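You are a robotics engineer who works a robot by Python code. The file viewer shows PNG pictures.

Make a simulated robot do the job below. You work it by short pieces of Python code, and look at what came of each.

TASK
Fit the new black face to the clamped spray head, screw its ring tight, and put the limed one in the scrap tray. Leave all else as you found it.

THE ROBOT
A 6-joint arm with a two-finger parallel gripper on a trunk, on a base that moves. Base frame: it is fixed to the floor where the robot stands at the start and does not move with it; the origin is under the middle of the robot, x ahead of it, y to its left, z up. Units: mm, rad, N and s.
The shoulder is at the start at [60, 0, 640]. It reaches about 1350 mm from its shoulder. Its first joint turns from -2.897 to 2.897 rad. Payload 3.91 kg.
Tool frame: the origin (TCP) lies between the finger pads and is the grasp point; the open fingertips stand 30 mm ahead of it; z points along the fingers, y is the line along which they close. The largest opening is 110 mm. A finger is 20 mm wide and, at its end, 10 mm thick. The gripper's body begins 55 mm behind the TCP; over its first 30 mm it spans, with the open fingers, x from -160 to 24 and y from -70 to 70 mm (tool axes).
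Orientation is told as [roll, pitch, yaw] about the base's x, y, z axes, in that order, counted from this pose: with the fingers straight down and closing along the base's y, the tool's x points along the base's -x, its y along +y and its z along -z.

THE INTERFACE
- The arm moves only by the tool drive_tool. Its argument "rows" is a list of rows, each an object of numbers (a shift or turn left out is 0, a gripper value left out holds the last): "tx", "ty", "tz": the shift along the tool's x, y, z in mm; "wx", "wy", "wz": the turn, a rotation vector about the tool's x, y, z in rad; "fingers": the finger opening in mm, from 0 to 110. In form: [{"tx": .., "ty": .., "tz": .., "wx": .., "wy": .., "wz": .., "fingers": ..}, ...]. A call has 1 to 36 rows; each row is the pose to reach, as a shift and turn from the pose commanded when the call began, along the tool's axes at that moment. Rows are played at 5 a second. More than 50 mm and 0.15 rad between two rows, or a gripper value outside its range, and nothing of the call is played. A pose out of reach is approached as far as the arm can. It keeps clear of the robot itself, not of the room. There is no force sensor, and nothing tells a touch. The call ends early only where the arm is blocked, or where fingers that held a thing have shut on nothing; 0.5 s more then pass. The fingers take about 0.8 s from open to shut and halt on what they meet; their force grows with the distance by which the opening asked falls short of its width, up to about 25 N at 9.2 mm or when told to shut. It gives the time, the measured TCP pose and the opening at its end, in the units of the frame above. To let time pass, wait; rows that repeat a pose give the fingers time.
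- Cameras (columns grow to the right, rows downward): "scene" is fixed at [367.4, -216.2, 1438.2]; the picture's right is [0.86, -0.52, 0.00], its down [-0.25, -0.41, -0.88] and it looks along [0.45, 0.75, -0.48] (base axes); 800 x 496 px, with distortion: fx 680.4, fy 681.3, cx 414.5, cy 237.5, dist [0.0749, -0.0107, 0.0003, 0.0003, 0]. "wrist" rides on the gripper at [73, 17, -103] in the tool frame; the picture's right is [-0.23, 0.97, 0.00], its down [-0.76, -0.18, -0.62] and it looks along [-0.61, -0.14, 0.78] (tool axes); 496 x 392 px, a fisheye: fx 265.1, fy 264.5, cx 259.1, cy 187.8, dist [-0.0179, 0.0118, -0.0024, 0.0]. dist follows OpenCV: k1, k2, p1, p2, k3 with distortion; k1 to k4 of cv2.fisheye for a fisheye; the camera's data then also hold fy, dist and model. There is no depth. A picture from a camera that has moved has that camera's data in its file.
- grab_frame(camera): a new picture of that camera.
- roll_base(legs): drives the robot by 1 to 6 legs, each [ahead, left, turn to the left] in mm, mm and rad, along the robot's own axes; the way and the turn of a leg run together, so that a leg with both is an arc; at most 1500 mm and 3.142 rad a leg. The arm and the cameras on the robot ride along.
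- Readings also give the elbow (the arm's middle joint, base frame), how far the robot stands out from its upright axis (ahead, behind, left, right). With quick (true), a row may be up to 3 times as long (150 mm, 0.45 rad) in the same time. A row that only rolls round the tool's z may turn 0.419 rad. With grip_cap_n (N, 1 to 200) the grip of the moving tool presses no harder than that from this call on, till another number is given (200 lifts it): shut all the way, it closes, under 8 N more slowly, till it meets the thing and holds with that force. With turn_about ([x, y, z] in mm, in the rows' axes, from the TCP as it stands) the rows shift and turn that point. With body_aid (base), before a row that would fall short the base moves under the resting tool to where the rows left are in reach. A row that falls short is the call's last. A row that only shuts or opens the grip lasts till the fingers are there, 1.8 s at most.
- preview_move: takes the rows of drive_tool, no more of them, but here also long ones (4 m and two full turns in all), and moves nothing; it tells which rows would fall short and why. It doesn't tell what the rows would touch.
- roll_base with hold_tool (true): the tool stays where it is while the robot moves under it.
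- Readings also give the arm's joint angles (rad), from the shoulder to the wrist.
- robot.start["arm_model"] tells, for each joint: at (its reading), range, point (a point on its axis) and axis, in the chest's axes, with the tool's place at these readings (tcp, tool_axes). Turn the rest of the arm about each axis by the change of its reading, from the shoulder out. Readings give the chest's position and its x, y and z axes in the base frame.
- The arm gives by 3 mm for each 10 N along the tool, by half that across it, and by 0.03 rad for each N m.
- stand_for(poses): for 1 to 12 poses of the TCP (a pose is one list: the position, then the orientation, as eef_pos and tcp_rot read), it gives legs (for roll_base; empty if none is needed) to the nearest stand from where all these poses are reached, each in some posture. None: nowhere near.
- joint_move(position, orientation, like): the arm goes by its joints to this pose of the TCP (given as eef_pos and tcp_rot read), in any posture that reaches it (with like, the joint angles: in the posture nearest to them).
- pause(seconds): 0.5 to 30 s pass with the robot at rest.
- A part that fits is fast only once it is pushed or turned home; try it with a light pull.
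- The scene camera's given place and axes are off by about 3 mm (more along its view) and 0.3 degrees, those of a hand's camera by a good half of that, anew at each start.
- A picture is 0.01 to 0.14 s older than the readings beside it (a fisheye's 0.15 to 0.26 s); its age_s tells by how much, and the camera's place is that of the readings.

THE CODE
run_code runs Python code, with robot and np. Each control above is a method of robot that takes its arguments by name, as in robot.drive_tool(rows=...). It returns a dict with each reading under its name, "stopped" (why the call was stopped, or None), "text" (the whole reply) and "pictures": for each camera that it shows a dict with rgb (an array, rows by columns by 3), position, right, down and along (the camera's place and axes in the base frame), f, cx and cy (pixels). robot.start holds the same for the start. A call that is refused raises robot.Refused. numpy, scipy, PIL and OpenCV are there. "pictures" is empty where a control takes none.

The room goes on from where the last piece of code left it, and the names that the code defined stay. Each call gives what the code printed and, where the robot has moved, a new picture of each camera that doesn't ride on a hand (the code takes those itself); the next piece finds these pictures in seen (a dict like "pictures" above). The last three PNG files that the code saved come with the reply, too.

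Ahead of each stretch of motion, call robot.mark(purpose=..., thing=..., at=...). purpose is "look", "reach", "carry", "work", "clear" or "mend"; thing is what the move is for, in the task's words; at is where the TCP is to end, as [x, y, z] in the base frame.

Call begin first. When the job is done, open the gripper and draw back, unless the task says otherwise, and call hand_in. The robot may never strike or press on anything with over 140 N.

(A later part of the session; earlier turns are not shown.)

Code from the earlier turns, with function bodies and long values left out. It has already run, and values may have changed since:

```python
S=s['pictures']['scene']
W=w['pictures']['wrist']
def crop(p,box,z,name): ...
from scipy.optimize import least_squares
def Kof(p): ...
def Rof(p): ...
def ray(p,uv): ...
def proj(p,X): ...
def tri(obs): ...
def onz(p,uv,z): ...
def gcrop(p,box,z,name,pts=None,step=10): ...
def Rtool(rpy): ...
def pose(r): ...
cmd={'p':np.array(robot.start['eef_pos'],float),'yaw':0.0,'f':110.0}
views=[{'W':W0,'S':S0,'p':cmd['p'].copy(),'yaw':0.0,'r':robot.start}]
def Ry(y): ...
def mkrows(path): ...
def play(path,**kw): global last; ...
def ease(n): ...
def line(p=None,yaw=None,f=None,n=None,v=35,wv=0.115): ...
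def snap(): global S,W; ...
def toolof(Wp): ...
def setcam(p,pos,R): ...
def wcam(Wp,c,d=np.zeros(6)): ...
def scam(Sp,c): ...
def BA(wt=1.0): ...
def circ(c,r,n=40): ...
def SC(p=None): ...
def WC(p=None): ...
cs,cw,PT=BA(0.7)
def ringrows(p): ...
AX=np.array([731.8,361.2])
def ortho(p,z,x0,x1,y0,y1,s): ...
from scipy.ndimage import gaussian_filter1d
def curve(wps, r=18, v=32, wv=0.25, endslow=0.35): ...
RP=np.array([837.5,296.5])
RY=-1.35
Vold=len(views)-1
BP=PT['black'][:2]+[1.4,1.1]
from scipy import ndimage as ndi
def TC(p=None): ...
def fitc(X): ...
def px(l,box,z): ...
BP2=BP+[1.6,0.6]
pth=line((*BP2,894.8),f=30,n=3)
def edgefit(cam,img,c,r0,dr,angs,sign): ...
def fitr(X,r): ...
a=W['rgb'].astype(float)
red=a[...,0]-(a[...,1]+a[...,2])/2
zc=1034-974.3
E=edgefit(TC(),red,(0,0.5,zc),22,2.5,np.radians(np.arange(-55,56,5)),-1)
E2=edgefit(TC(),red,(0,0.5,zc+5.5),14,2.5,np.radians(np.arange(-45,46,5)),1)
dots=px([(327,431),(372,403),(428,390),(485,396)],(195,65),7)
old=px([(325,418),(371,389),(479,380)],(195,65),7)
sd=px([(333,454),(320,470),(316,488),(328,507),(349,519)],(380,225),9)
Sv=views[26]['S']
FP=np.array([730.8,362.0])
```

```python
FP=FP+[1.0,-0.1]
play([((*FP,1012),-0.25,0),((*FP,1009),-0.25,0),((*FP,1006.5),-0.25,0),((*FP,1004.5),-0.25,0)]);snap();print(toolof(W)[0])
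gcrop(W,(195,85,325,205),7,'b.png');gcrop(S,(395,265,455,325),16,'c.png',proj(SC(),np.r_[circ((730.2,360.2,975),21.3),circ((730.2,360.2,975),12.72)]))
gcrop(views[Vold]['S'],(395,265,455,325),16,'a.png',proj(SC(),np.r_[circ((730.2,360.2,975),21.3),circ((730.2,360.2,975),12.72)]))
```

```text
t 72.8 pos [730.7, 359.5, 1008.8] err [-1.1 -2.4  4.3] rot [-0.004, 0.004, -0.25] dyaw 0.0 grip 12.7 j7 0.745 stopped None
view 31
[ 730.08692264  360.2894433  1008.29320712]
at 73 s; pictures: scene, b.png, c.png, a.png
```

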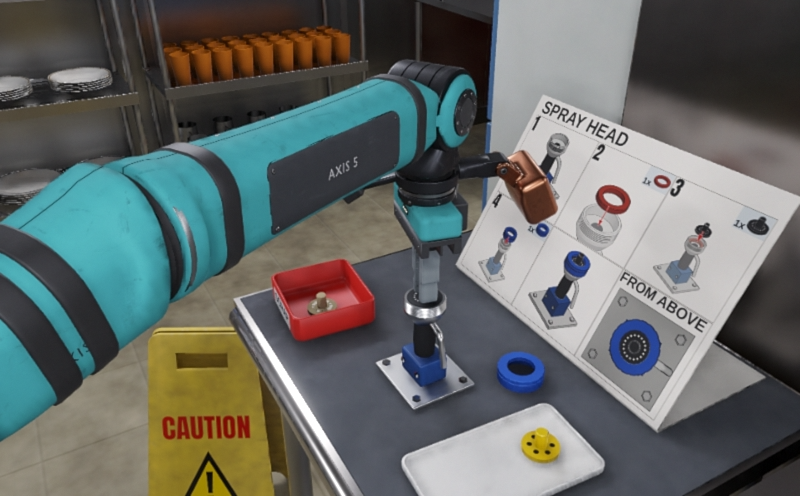

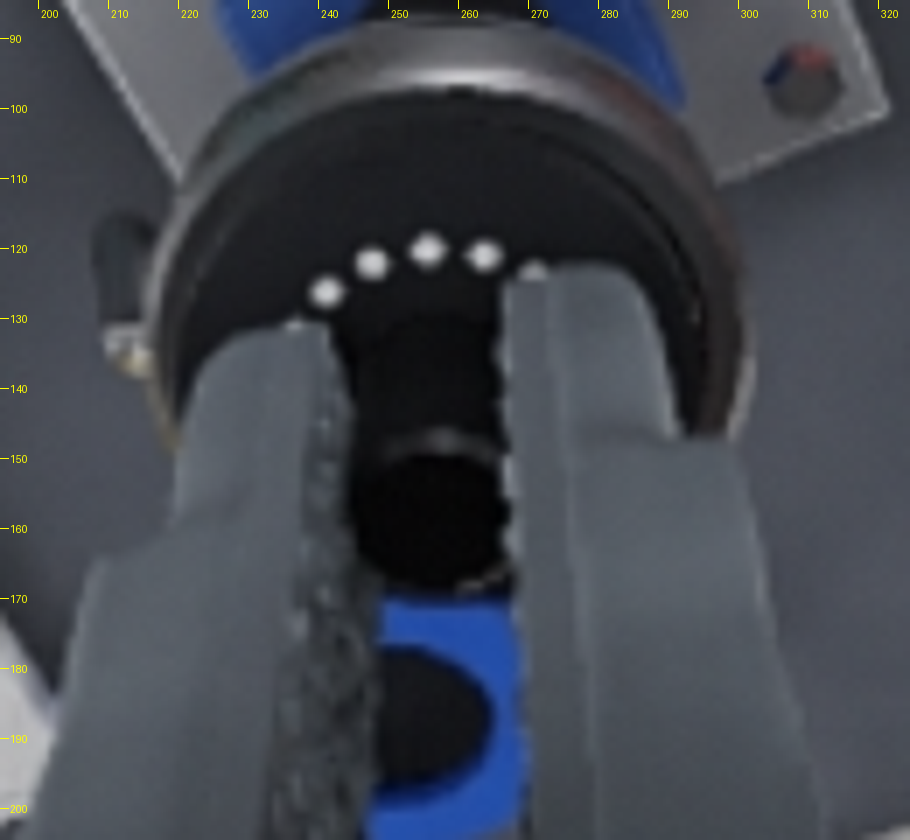

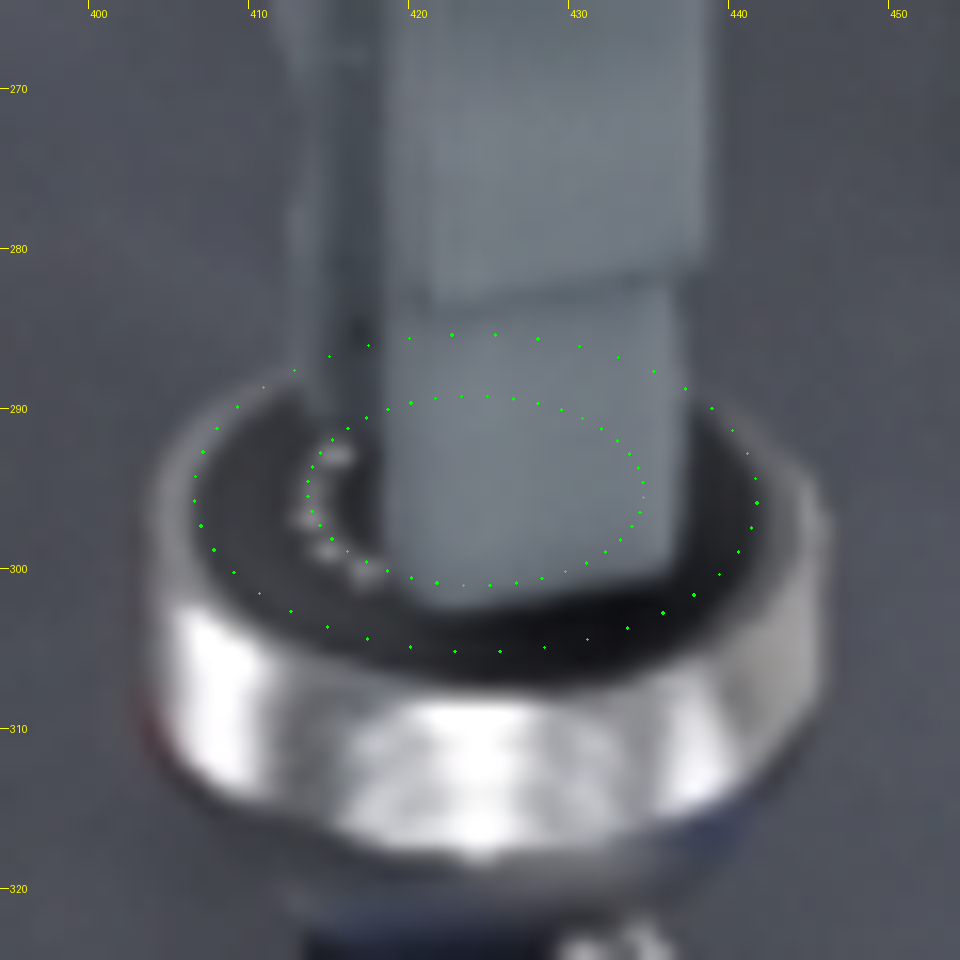

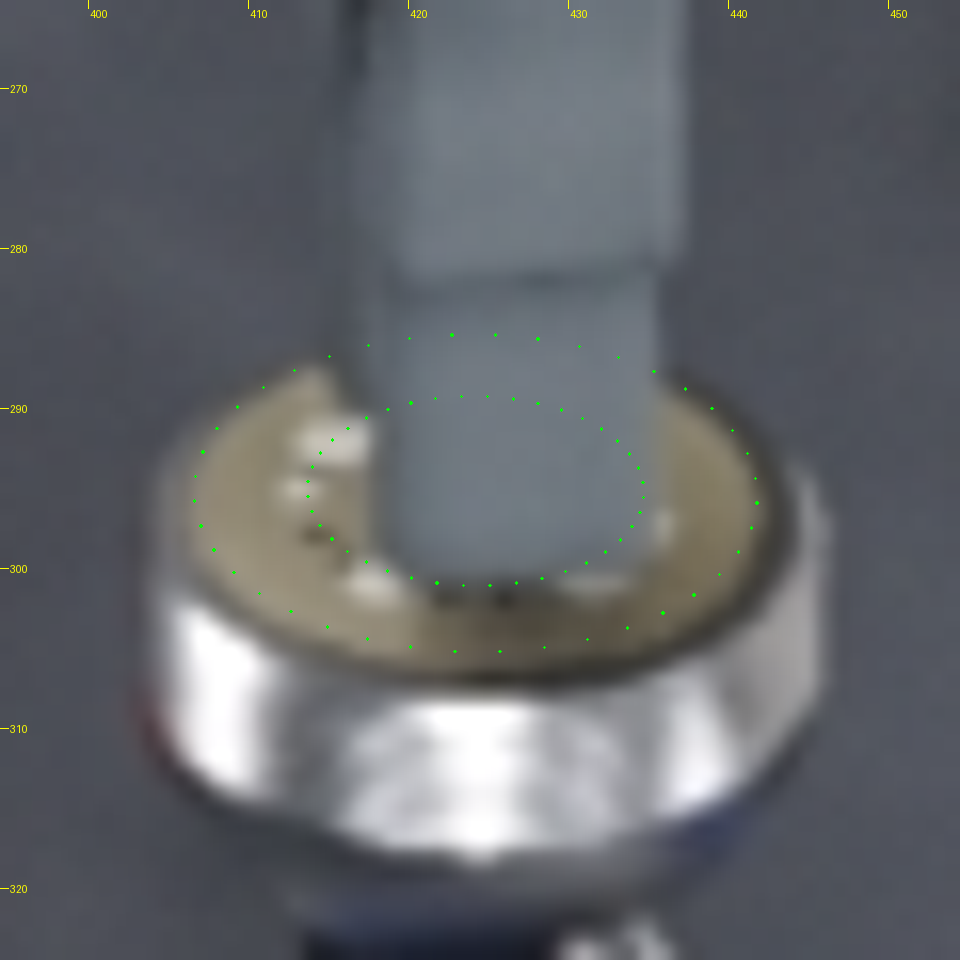

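```python
robot.mark(purpose='clear',thing='new black face',at=[730,360,1050])
play([((*FP,1006),-0.25,36),((*FP,1007.5),-0.25,36)])
robot.mark(purpose='reach',thing='ring of the spray head',at=[835,294,885.5])
play(curve([(*FP,1052,-0.35,50),(*RP,1042,-1.15,78),(*RP,985,RY,78),(*RP,884,RY,78)]));snap();print(toolof(W)[0])
gcrop(W,(165,75,355,205),5,'a.png');gcrop(views[22]['W'],(165,75,355,205),5,'b.png')
```

```text
t 73.7 pos [730.0, 359.8, 1008.6] err [-1.8 -2.1  1.1] rot [-0.004, 0.004, -0.248] dyaw 0.002 grip 35.5 j7 0.745 stopped None
t 77.1 pos [835.7, 295.0, 885.9] err [-1.8 -1.5  1.9] rot [-0.003, -0.006, -1.347] dyaw 0.003 grip 78.4 j7 1.714 stopped None
view 32
[834.6454437  294.60029514 886.3299088 ]
at 77 s; pictures: scene, a.png, b.png
```

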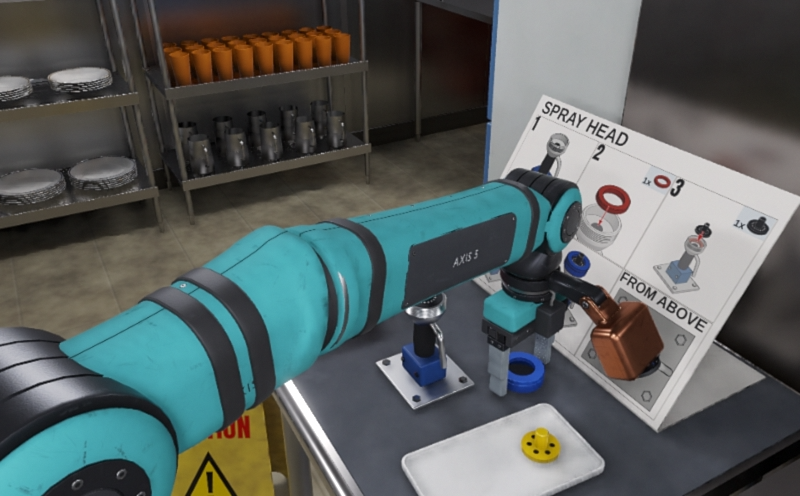

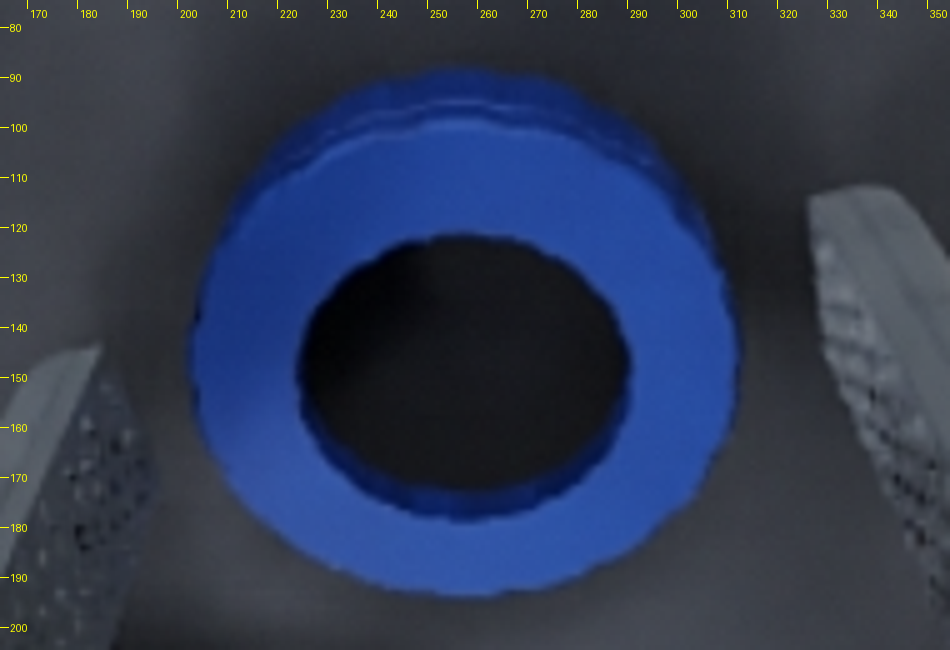

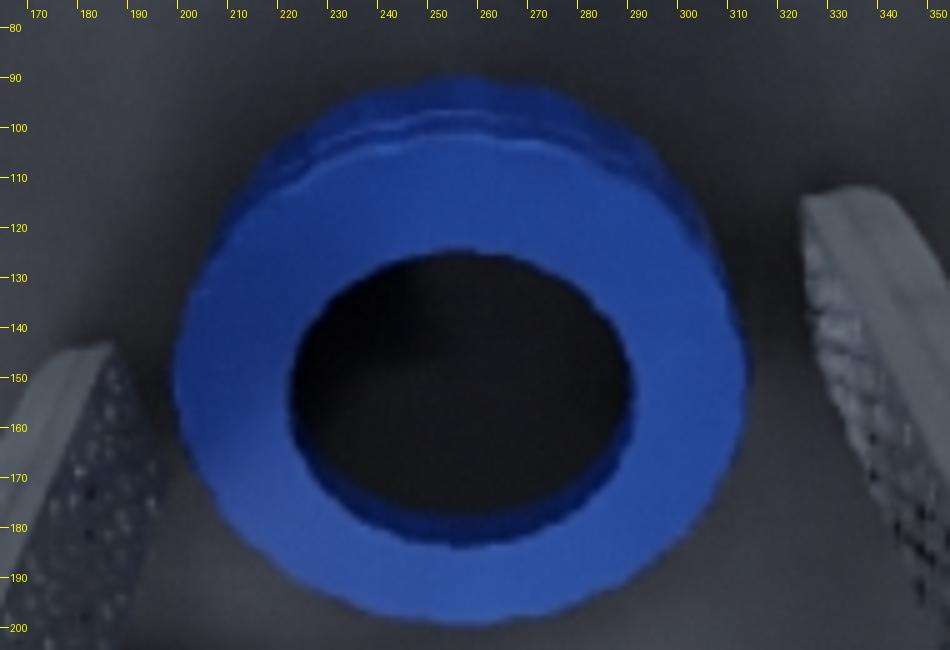

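```python
snap();print(toolof(W)[0],W['age_s'],views[-2]['W']['age_s'])
gcrop(W,(165,75,355,205),5,'a.png');gcrop(S,(480,340,560,410),8,'b.png')
```

```text
view 33
[834.6454437  294.60029514 886.3299088 ] 0.201 0.201
at 77 s; pictures: a.png, b.png
```

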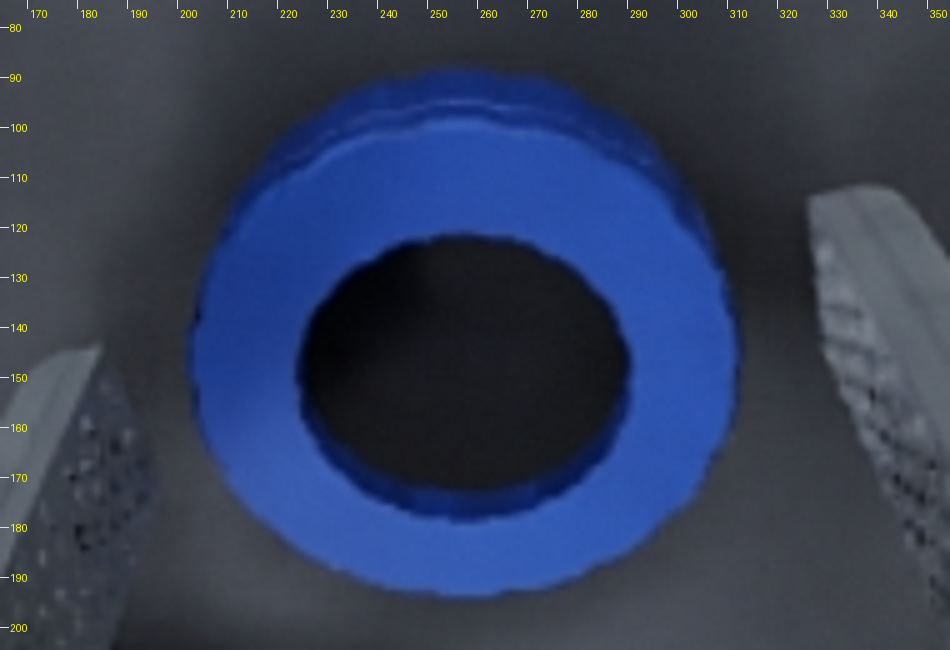

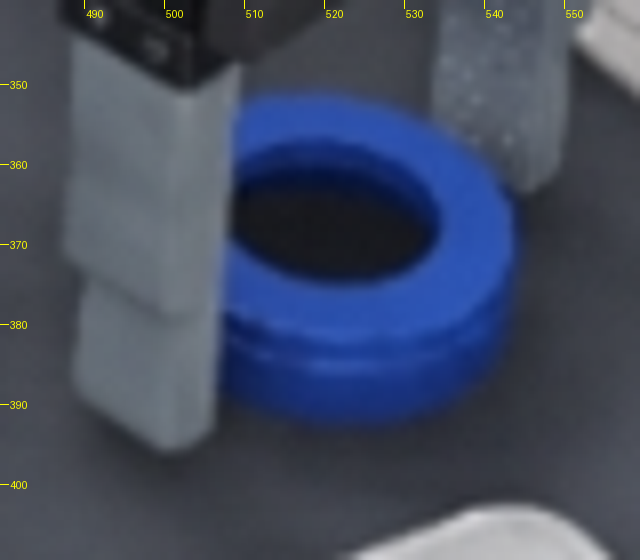

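```python
play([((*RP,884),RY,0)]);snap();gcrop(W,(165,75,355,205),5,'a.png')
assert 55<last['grip_width']<61
robot.mark(purpose='carry',thing='ring of the spray head',at=[730,360,1001])
play(curve([(*RP,985,RY,0),(*RP,1045,-1.1,0),(*AX,1052,0.5,0),(*AX,1020,0.8,0),(*AX,1013,0.8,0)],endslow=0.2));snap();print(toolof(W)[0])
zt=toolof(W)[0][2]-16.5
gcrop(W,(165,65,355,205),5,'b.png');gcrop(S,(380,245,470,335),11,'c.png',proj(SC(),np.r_[circ((730.2,360.2,zt),29.6),circ((730.2,360.2,zt),17.6),circ((730.2,360.2,zt-17.6),29.6)]))
```

```text
t 78.0 pos [836.0, 295.3, 885.9] err [-1.5 -1.2  1.9] rot [-0.003, -0.006, -1.347] dyaw 0.003 grip 58.4 j7 1.714 stopped None
view 34
t 83.1 pos [729.8, 358.9, 1016.3] err [-2.  -2.3  3.3] rot [0.002, -0.002, 0.799] dyaw -0.001 grip 58.4 j7 -0.307 stopped None
view 35
[ 728.47947096  357.88558182 1015.24578212]
at 83 s; pictures: scene, a.png, b.png, c.png
```

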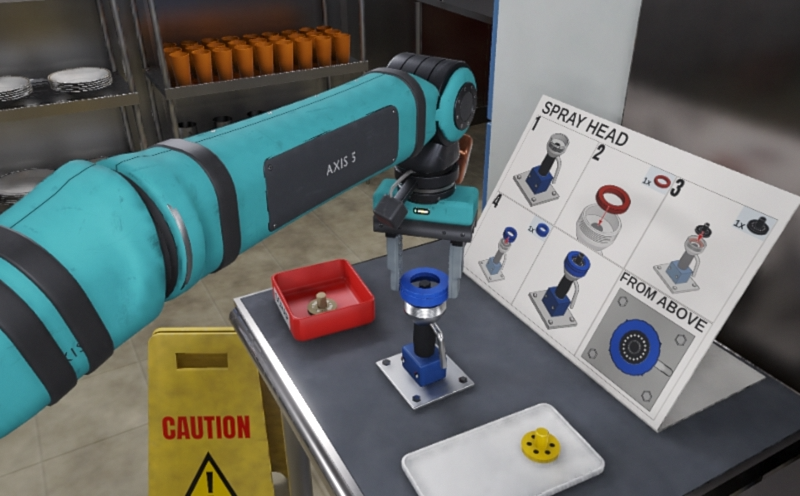

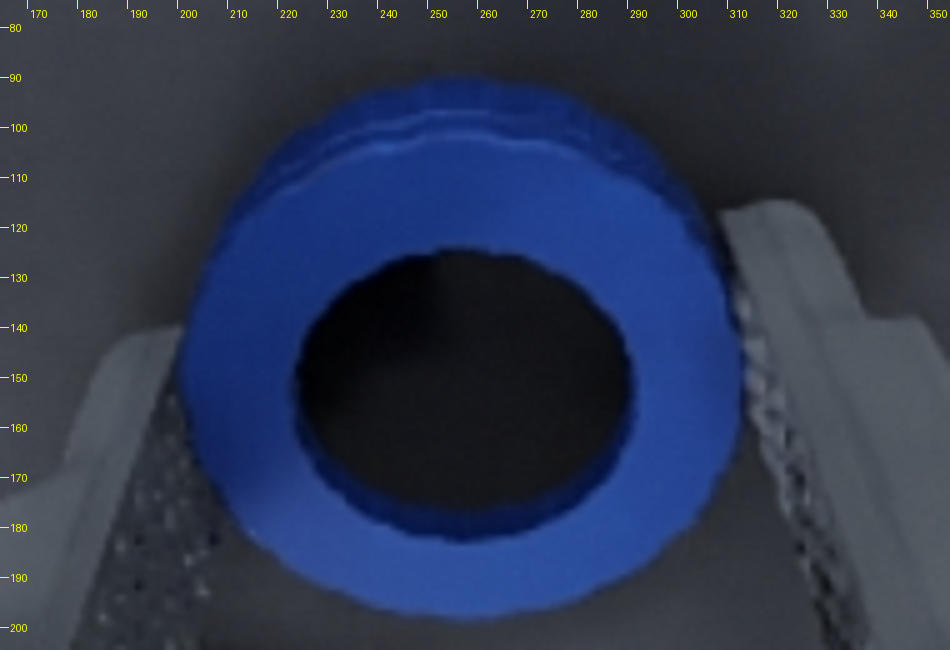

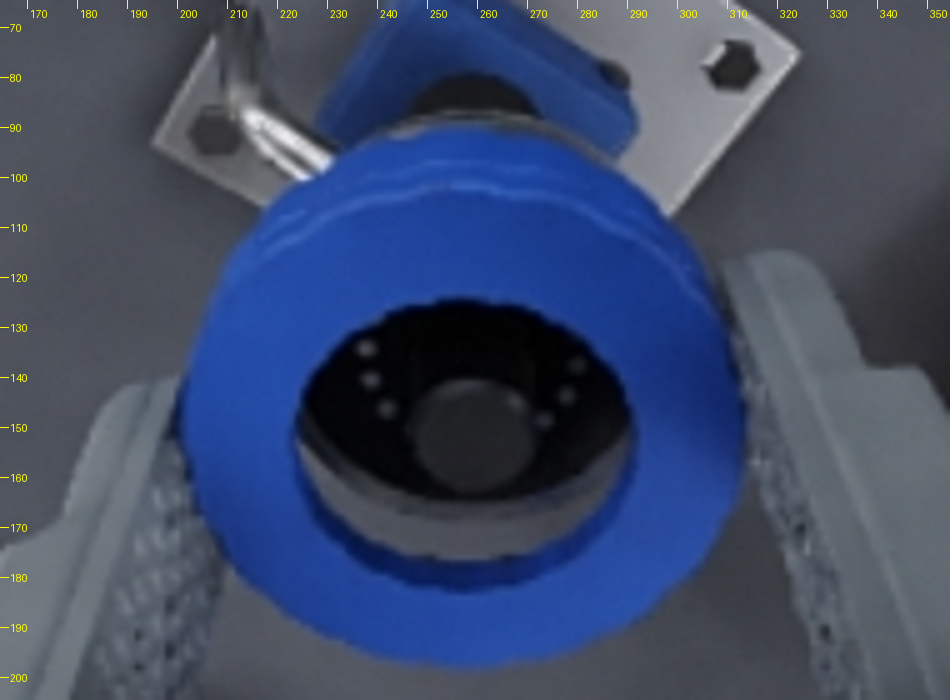

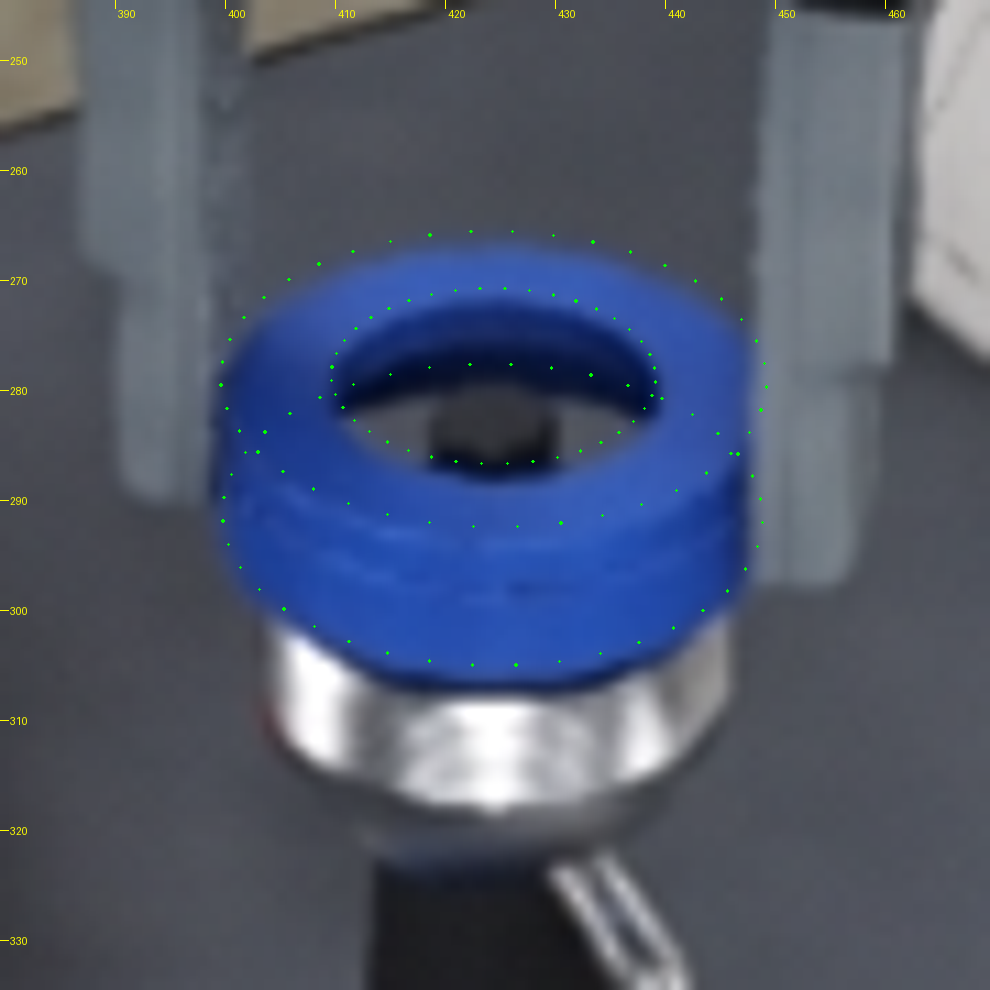

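```python
dots=px([(367,348),(371,380),(387,408),(545,420),(567,396),(578,365)],(165,65),5)
for z in (41,42,43): print(z,fitc(np.array([onz(TC(),d,z) for d in dots])),fitr(np.array([onz(TC(),d,z) for d in dots]),12.72))
def ringfit(Wp):
    a=Wp['rgb'].astype(float)[...,2]
    for z in(15.5,16.5,17.5):
        E=edgefit(TC(Wp),a,(0.5,0,z),17.6,2.2,np.radians(np.r_[np.arange(-70,71,10),np.arange(150,211,10)]),1);print(z,fitc(E))
ringfit(W);print('on thread');ringfit(views[14]['W'])
```

```text
41 (array([-1.29,  0.65]), np.float64(12.78), np.float64(0.05)) (array([-1.4 ,  0.62]), np.float64(0.05))
42 (array([-1.8 ,  0.53]), np.float64(12.87), np.float64(0.05)) (array([-2.06,  0.44]), np.float64(0.09))
43 (array([-2.3 ,  0.42]), np.float64(12.96), np.float64(0.05)) (array([-2.71,  0.27]), np.float64(0.12))
15.5 (array([0.43, 0.24]), np.float64(17.8), np.float64(0.22))
16.5 (array([-0.19,  0.1 ]), np.float64(17.96), np.float64(0.17))
17.5 (array([-0.72, -0.09]), np.float64(18.08), np.float64(0.12))
on thread
15.5 (array([0.24, 0.04]), np.float64(18.0), np.float64(0.2))
16.5 (array([-0.35, -0.13]), np.float64(18.16), np.float64(0.18))
17.5 (array([-0.79, -0.33]), np.float64(18.19), np.float64(0.16))
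at 83 s; pictures: none, as the robot has not moved
```

```python
AX2=np.array([732.6,362.5])
play([((*AX2,1009.5),0.8,0),((*AX2,1006.5),0.8,0)]);snap();print(toolof(W)[0])
zt=(toolof(W)[0][2]+last['eef_pos'][2])/2-16.5
gcrop(W,(165,65,355,205),5,'b.png');gcrop(S,(380,245,470,335),11,'c.png',proj(SC(),np.r_[circ((730.2,360.2,zt),29.6),circ((730.2,360.2,zt),17.6),circ((730.2,360.2,zt-17.6),29.6)]))
```

```text
t 83.9 pos [730.4, 359.6, 1007.6] err [-2.2 -2.9  1.1] rot [0.002, -0.002, 0.799] dyaw -0.001 grip 58.4 j7 -0.305 stopped None
view 36
[ 728.33811464  361.17785349 1007.6562623 ]
at 84 s; pictures: scene, b.png, c.png
```

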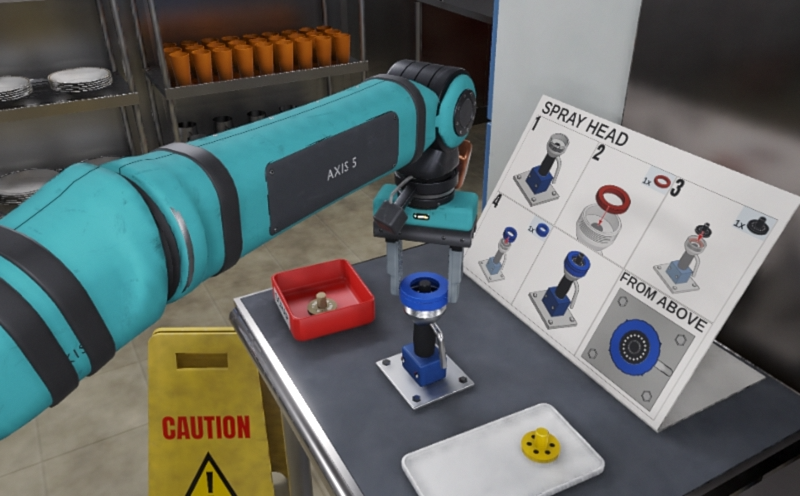

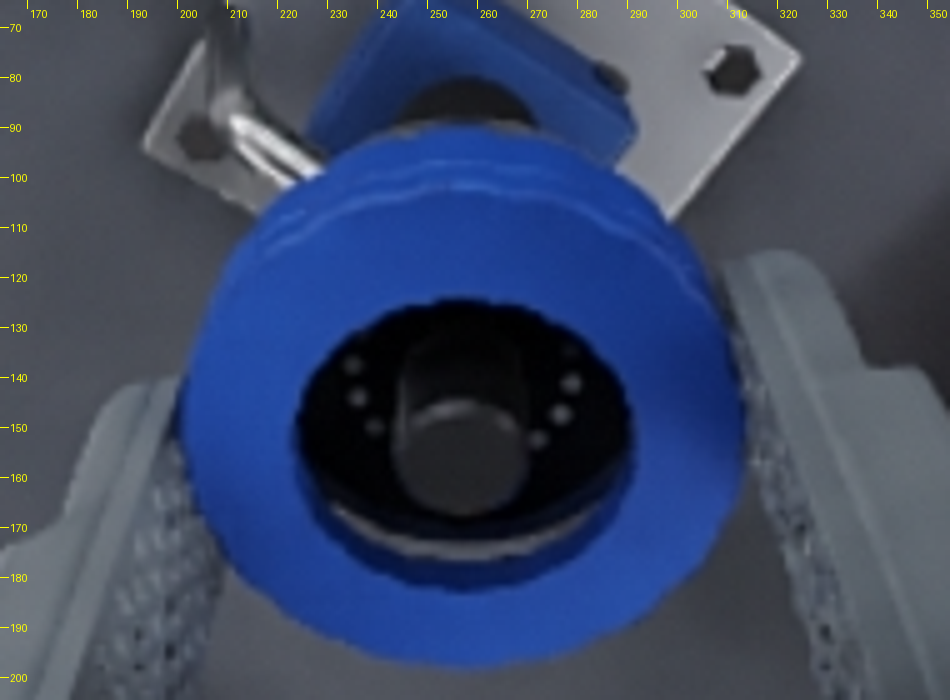

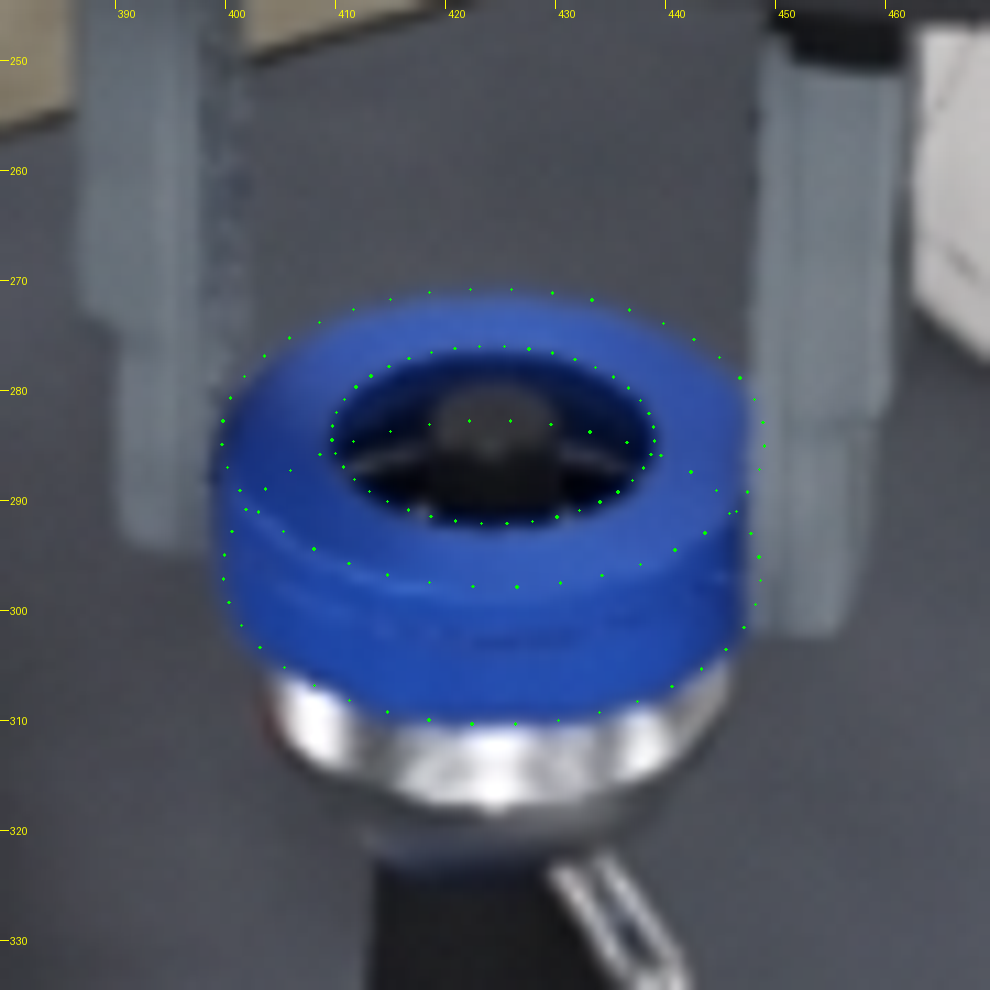

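```python
AX2=np.array([733.0,362.4])
play([((*AX2,1003.5),0.8,0),((*AX2,1000.5),0.8,0),((*AX2,997.8),0.8,0)]);snap();print(toolof(W)[0],ringrows(S))
gcrop(W,(165,65,355,205),5,'b.png');gcrop(S,(375,255,475,335),10,'c.png',proj(SC(),np.r_[circ(PT['ring'],29.6),circ(PT['ring']-[0,0,18],29.6)]))
```

```text
t 84.7 pos [730.4, 361.0, 1002.6] err [-2.6 -1.4  4.8] rot [0.002, -0.002, 0.799] dyaw -0.001 grip 58.3 j7 -0.305 stopped None
view 37
[ 730.42800493  361.00851554 1001.18369867] [277.35 277.28 314.3 ]
at 85 s; pictures: scene, b.png, c.png
```

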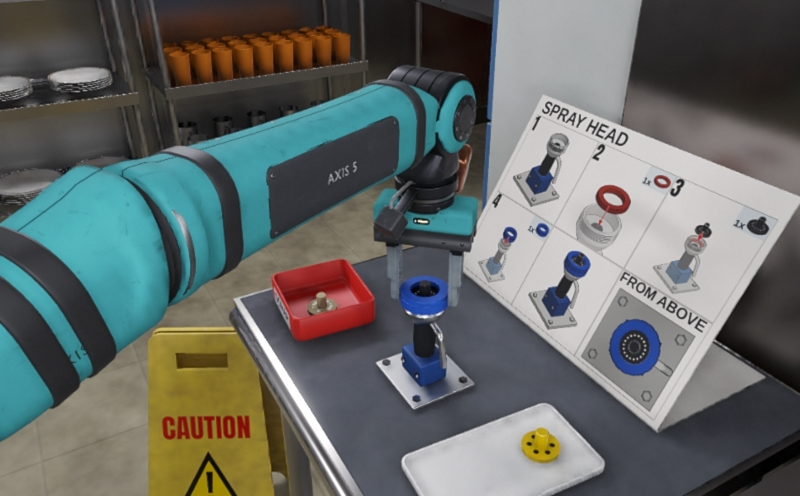

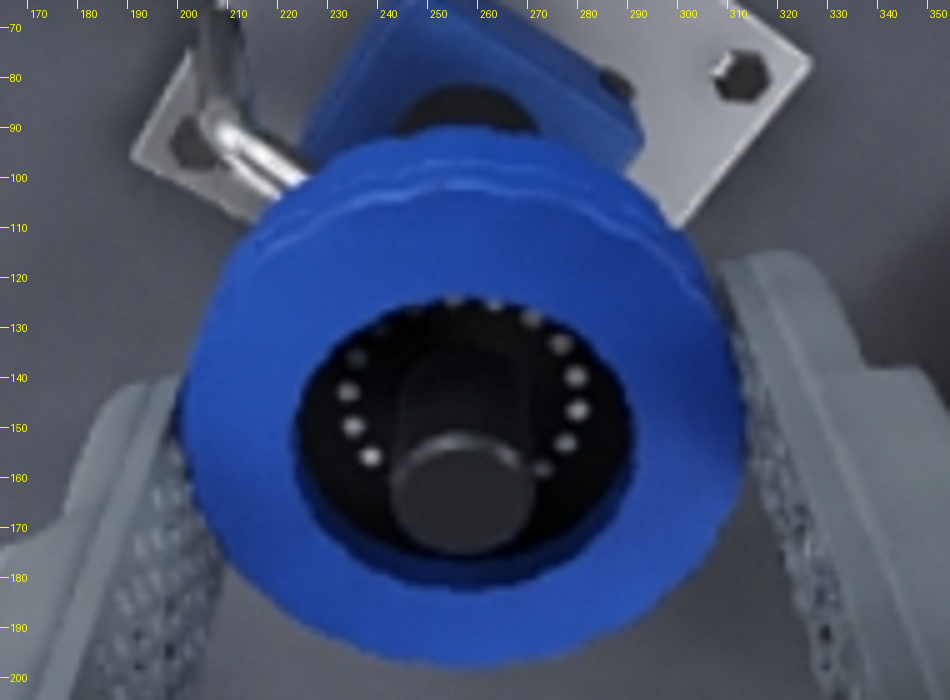

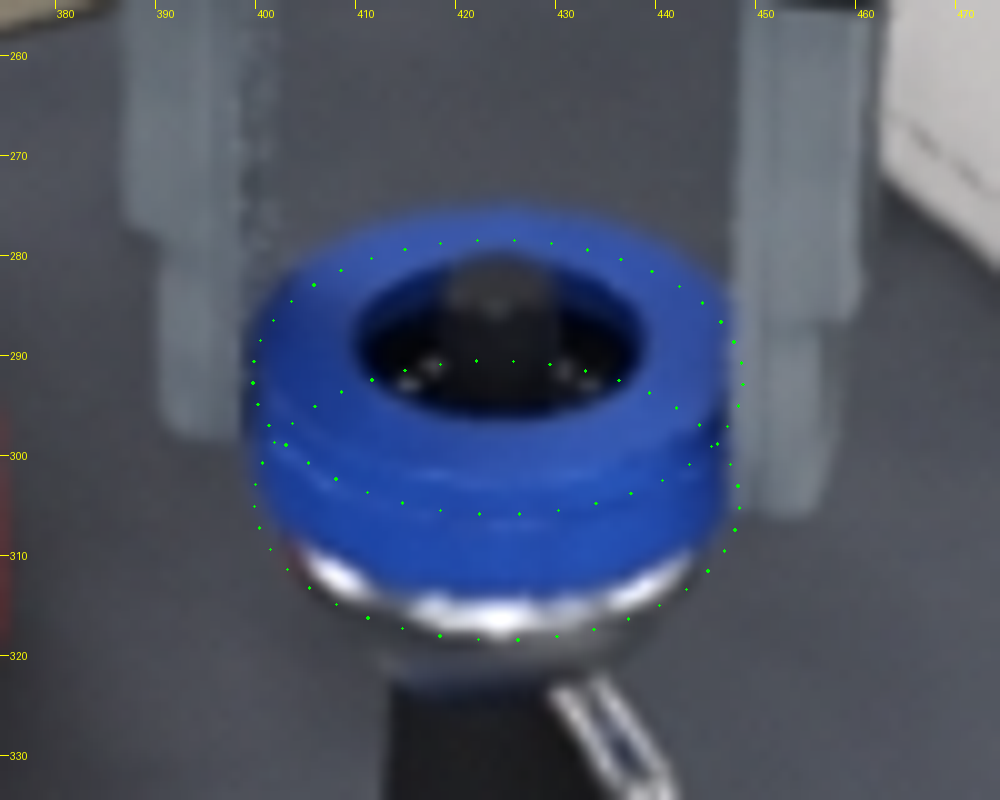

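```python
robot.mark(purpose='work',thing='ring of the spray head',at=[730,360,995])
AX3=np.array([732.0,361.5])
play(line((*AX3,997),yaw=-2.38,n=14));snap();print(toolof(W)[0])
gcrop(W,(165,65,355,205),5,'a.png')
def regrip(z,y=3.38):
    play([((*AX3,z),cmd['yaw'],74),((*AX3,z),cmd['yaw'],74)])
    pth=line((*AX3,z),yaw=y,n=int(np.ceil(abs(y-cmd['yaw'])/0.325)))
    play(pth+[(pth[-1][0],y,0)]);snap();print(toolof(W)[0],ringrows(S))
regrip(998)
gcrop(W,(165,65,355,205),5,'b.png');gcrop(S,(375,255,475,335),10,'c.png',proj(SC(),np.r_[circ(PT['ring'],29.6),circ(PT['ring']-[0,0,18],29.6)]))
```

```text
t 88.1 pos [730.8, 360.3, 1002.2] err [-1.2 -1.2  5.2] rot [0.0, 0.001, -2.377] dyaw 0.003 grip 58.3 j7 2.869 stopped None
view 38
[ 729.26734032  361.05318579 1001.54457731]
t 88.6 pos [730.9, 359.9, 1000.9] err [-1.1 -1.6  2.9] rot [0.0, 0.0, -2.379] dyaw 0.001 grip 74.2 j7 2.869 stopped None
t 93.6 pos [729.7, 361.2, 1000.3] err [-2.3 -0.3  2.3] rot [-0.001, -0.004, -2.899] dyaw 0.004 grip 58.8 j7 -2.89 stopped None
view 39
[ 730.28573555  359.77435118 1001.02234508] [278.13 277.25 314.75]
at 94 s; pictures: scene, a.png, b.png, c.png
```

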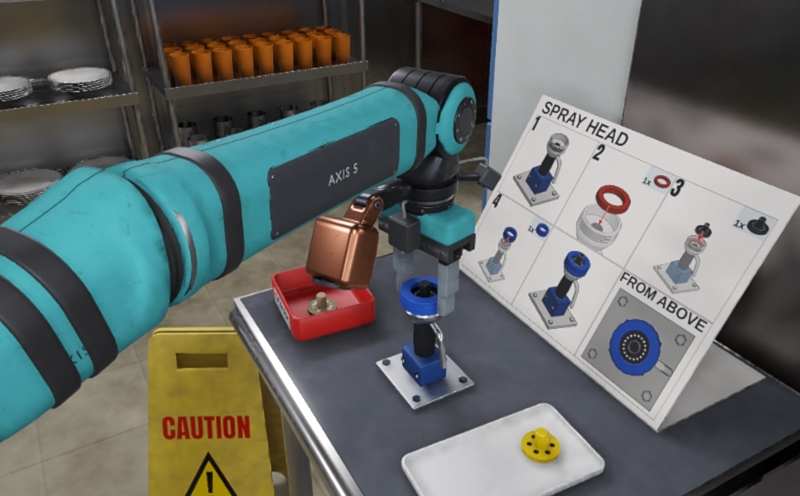

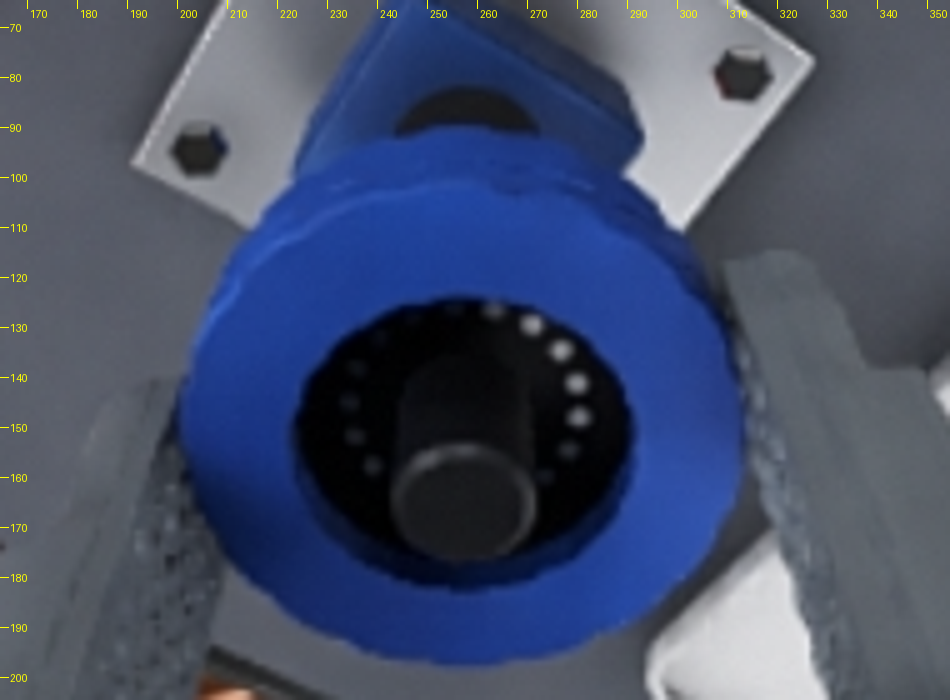

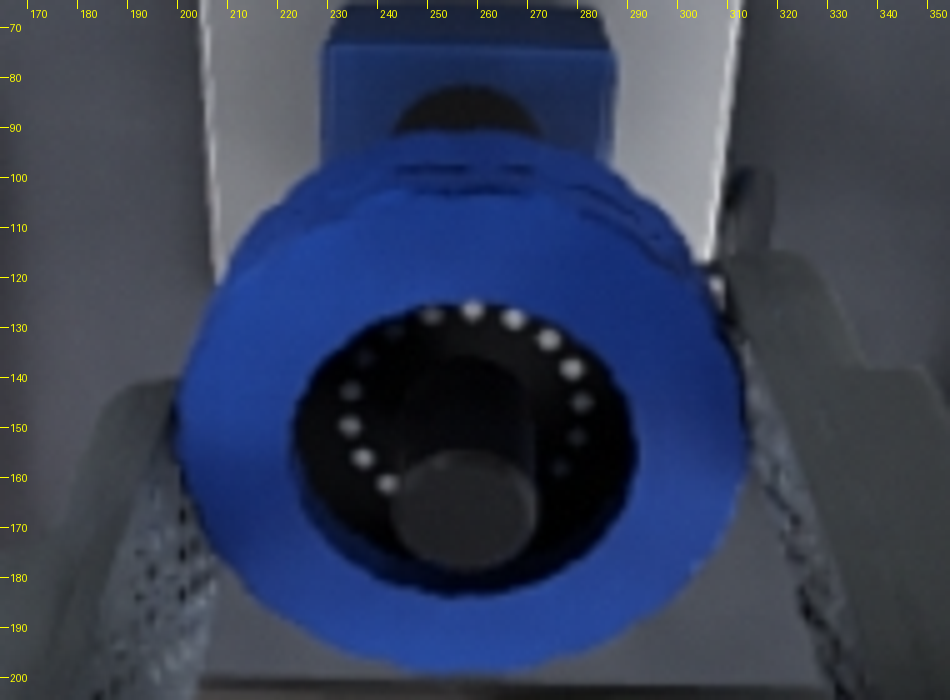

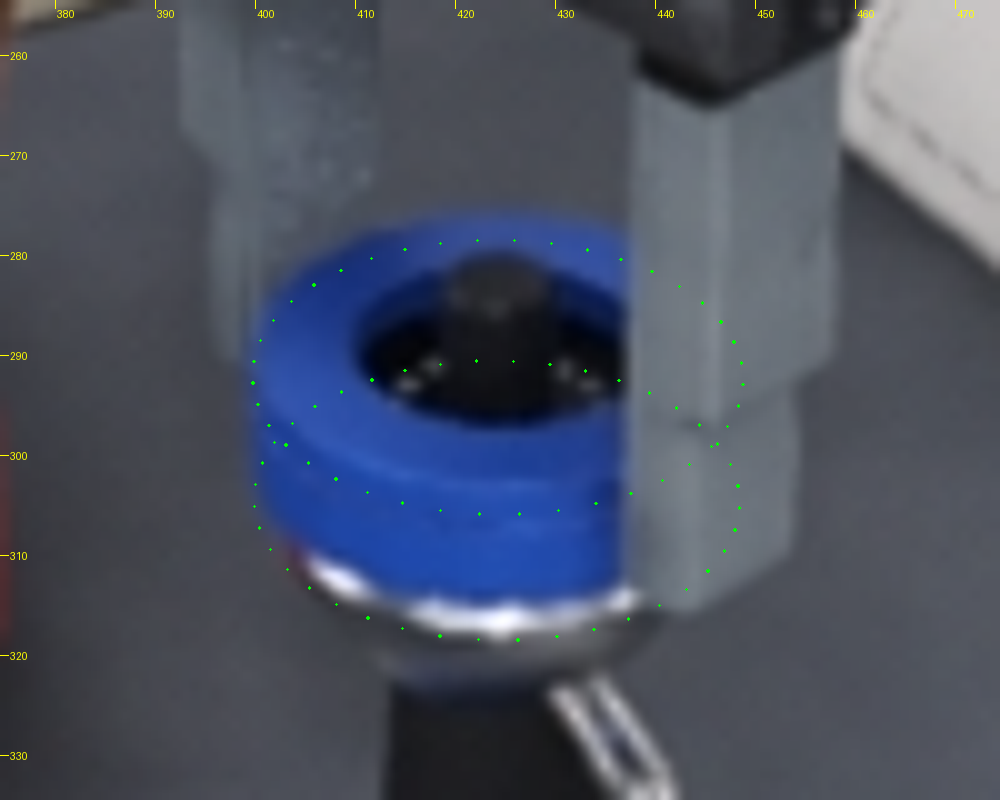

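```python
play(line((*AX3,996),yaw=-2.38,n=22));snap();print(toolof(W)[0])
regrip(996.5)
gcrop(W,(165,65,355,205),5,'b.png');gcrop(S,(375,255,475,335),10,'c.png',proj(SC(),np.r_[circ(PT['ring'],29.6),circ(PT['ring']-[0,0,18],29.6)]))
```

```text
t 98.6 pos [730.5, 360.9, 999.1] err [-1.5 -0.6  3.1] rot [-0.002, -0.004, -2.378] dyaw 0.002 grip 58.8 j7 2.873 stopped None
view 40
[728.89151876 360.76735894 999.19996286]
t 99.3 pos [730.6, 360.6, 997.7] err [-1.4 -0.9  1.2] rot [-0.002, -0.005, -2.378] dyaw 0.002 grip 73.7 j7 2.873 stopped None
t 104.5 pos [729.4, 360.3, 998.8] err [-2.6 -1.2  2.3] rot [0.001, -0.002, -2.905] dyaw -0.002 grip 58.1 j7 -2.885 stopped None
view 41
[728.71007532 359.76407559 998.33438702] [279.06 278.27 315.71]
at 105 s; pictures: scene, b.png, c.png
```

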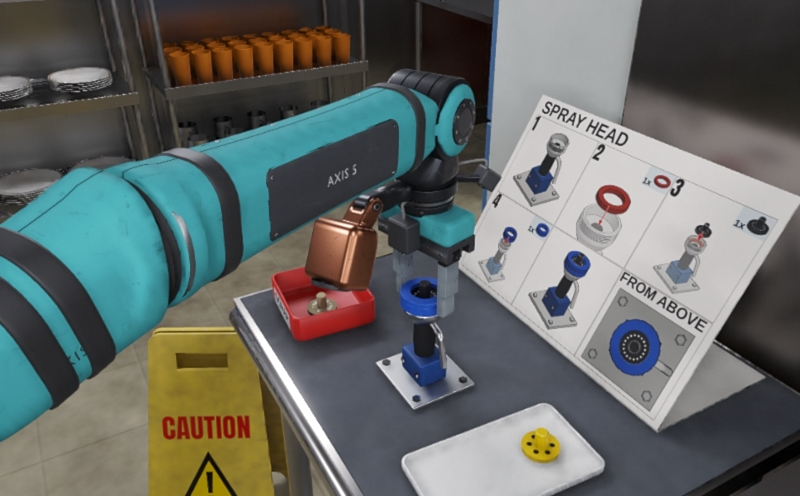

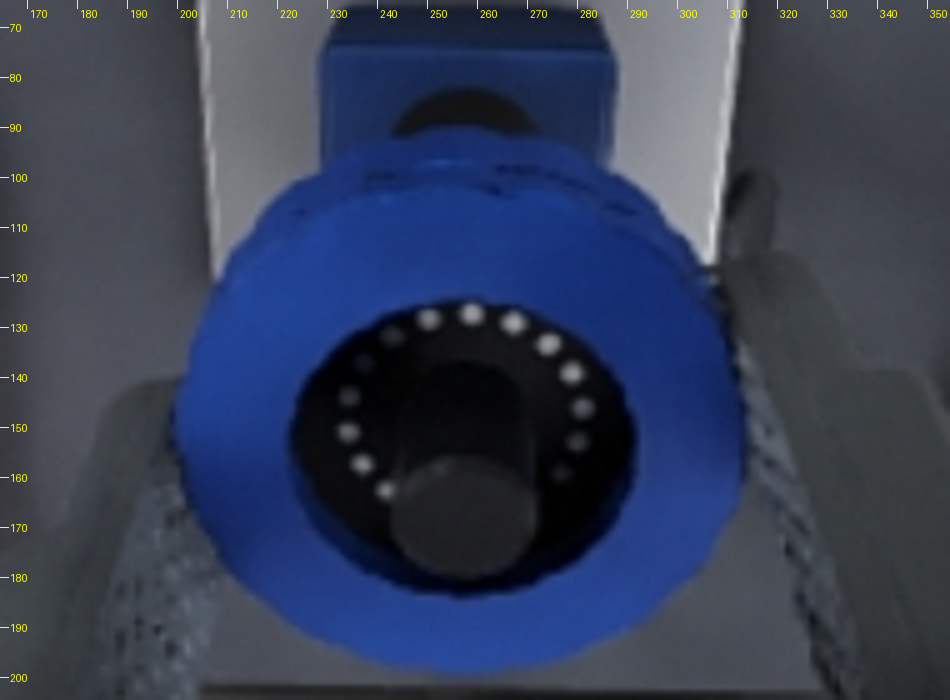

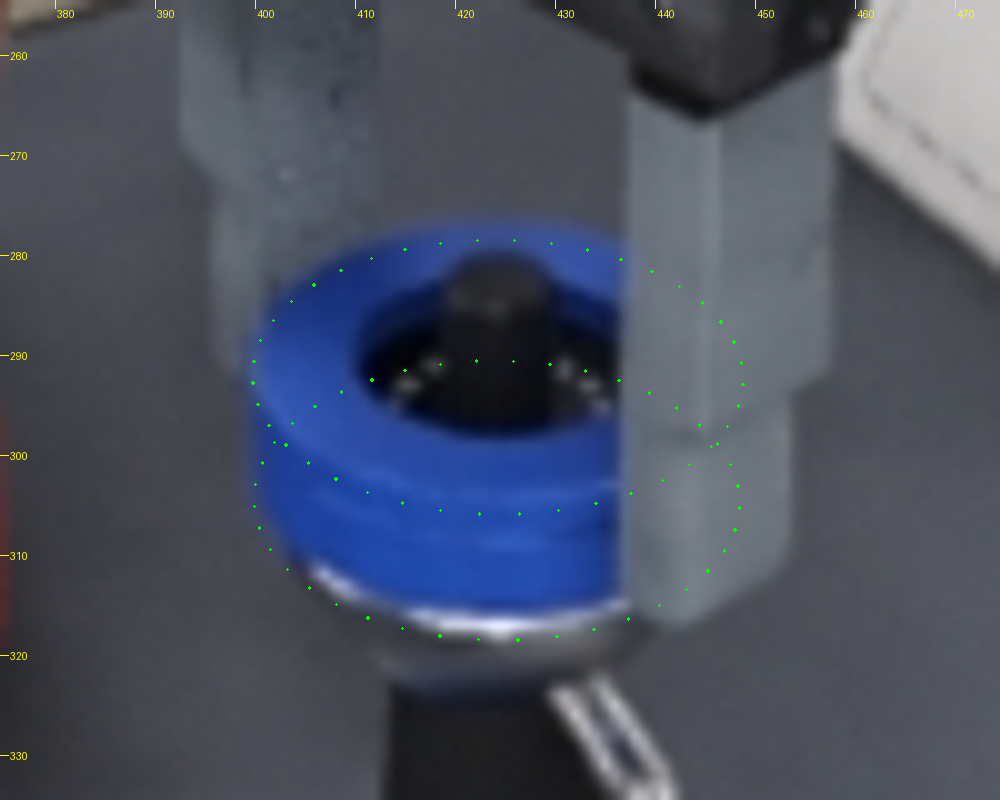

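```python
play(line((*AX3,994.7),yaw=-2.38,n=22));snap();print(toolof(W)[0])
regrip(994)
gcrop(W,(165,65,355,205),5,'b.png');gcrop(S,(375,255,475,335),10,'c.png',proj(SC(),np.r_[circ(PT['ring'],29.6),circ(PT['ring']-[0,0,18],29.6)]))
```

```text
t 109.5 pos [730.1, 361.5, 996.3] err [-1.9  0.   1.6] rot [-0.002, -0.004, -2.377] dyaw 0.003 grip 58.1 j7 2.869 stopped None
view 42
[729.45037532 360.0403465  997.72183014]
t 110.2 pos [730.7, 360.6, 996.5] err [-1.3 -0.9  2.5] rot [-0.002, -0.006, -2.377] dyaw 0.003 grip 73.9 j7 2.871 stopped None
t 115.2 pos [731.4, 360.0, 997.0] err [-0.6 -1.5  3. ] rot [0.001, -0.002, -2.9] dyaw 0.003 grip 57.8 j7 -2.89 stopped None
view 43
[730.24159226 359.26415857 995.66164149] [279.95 279.11 317.02]
at 115 s; pictures: scene, b.png, c.png
```

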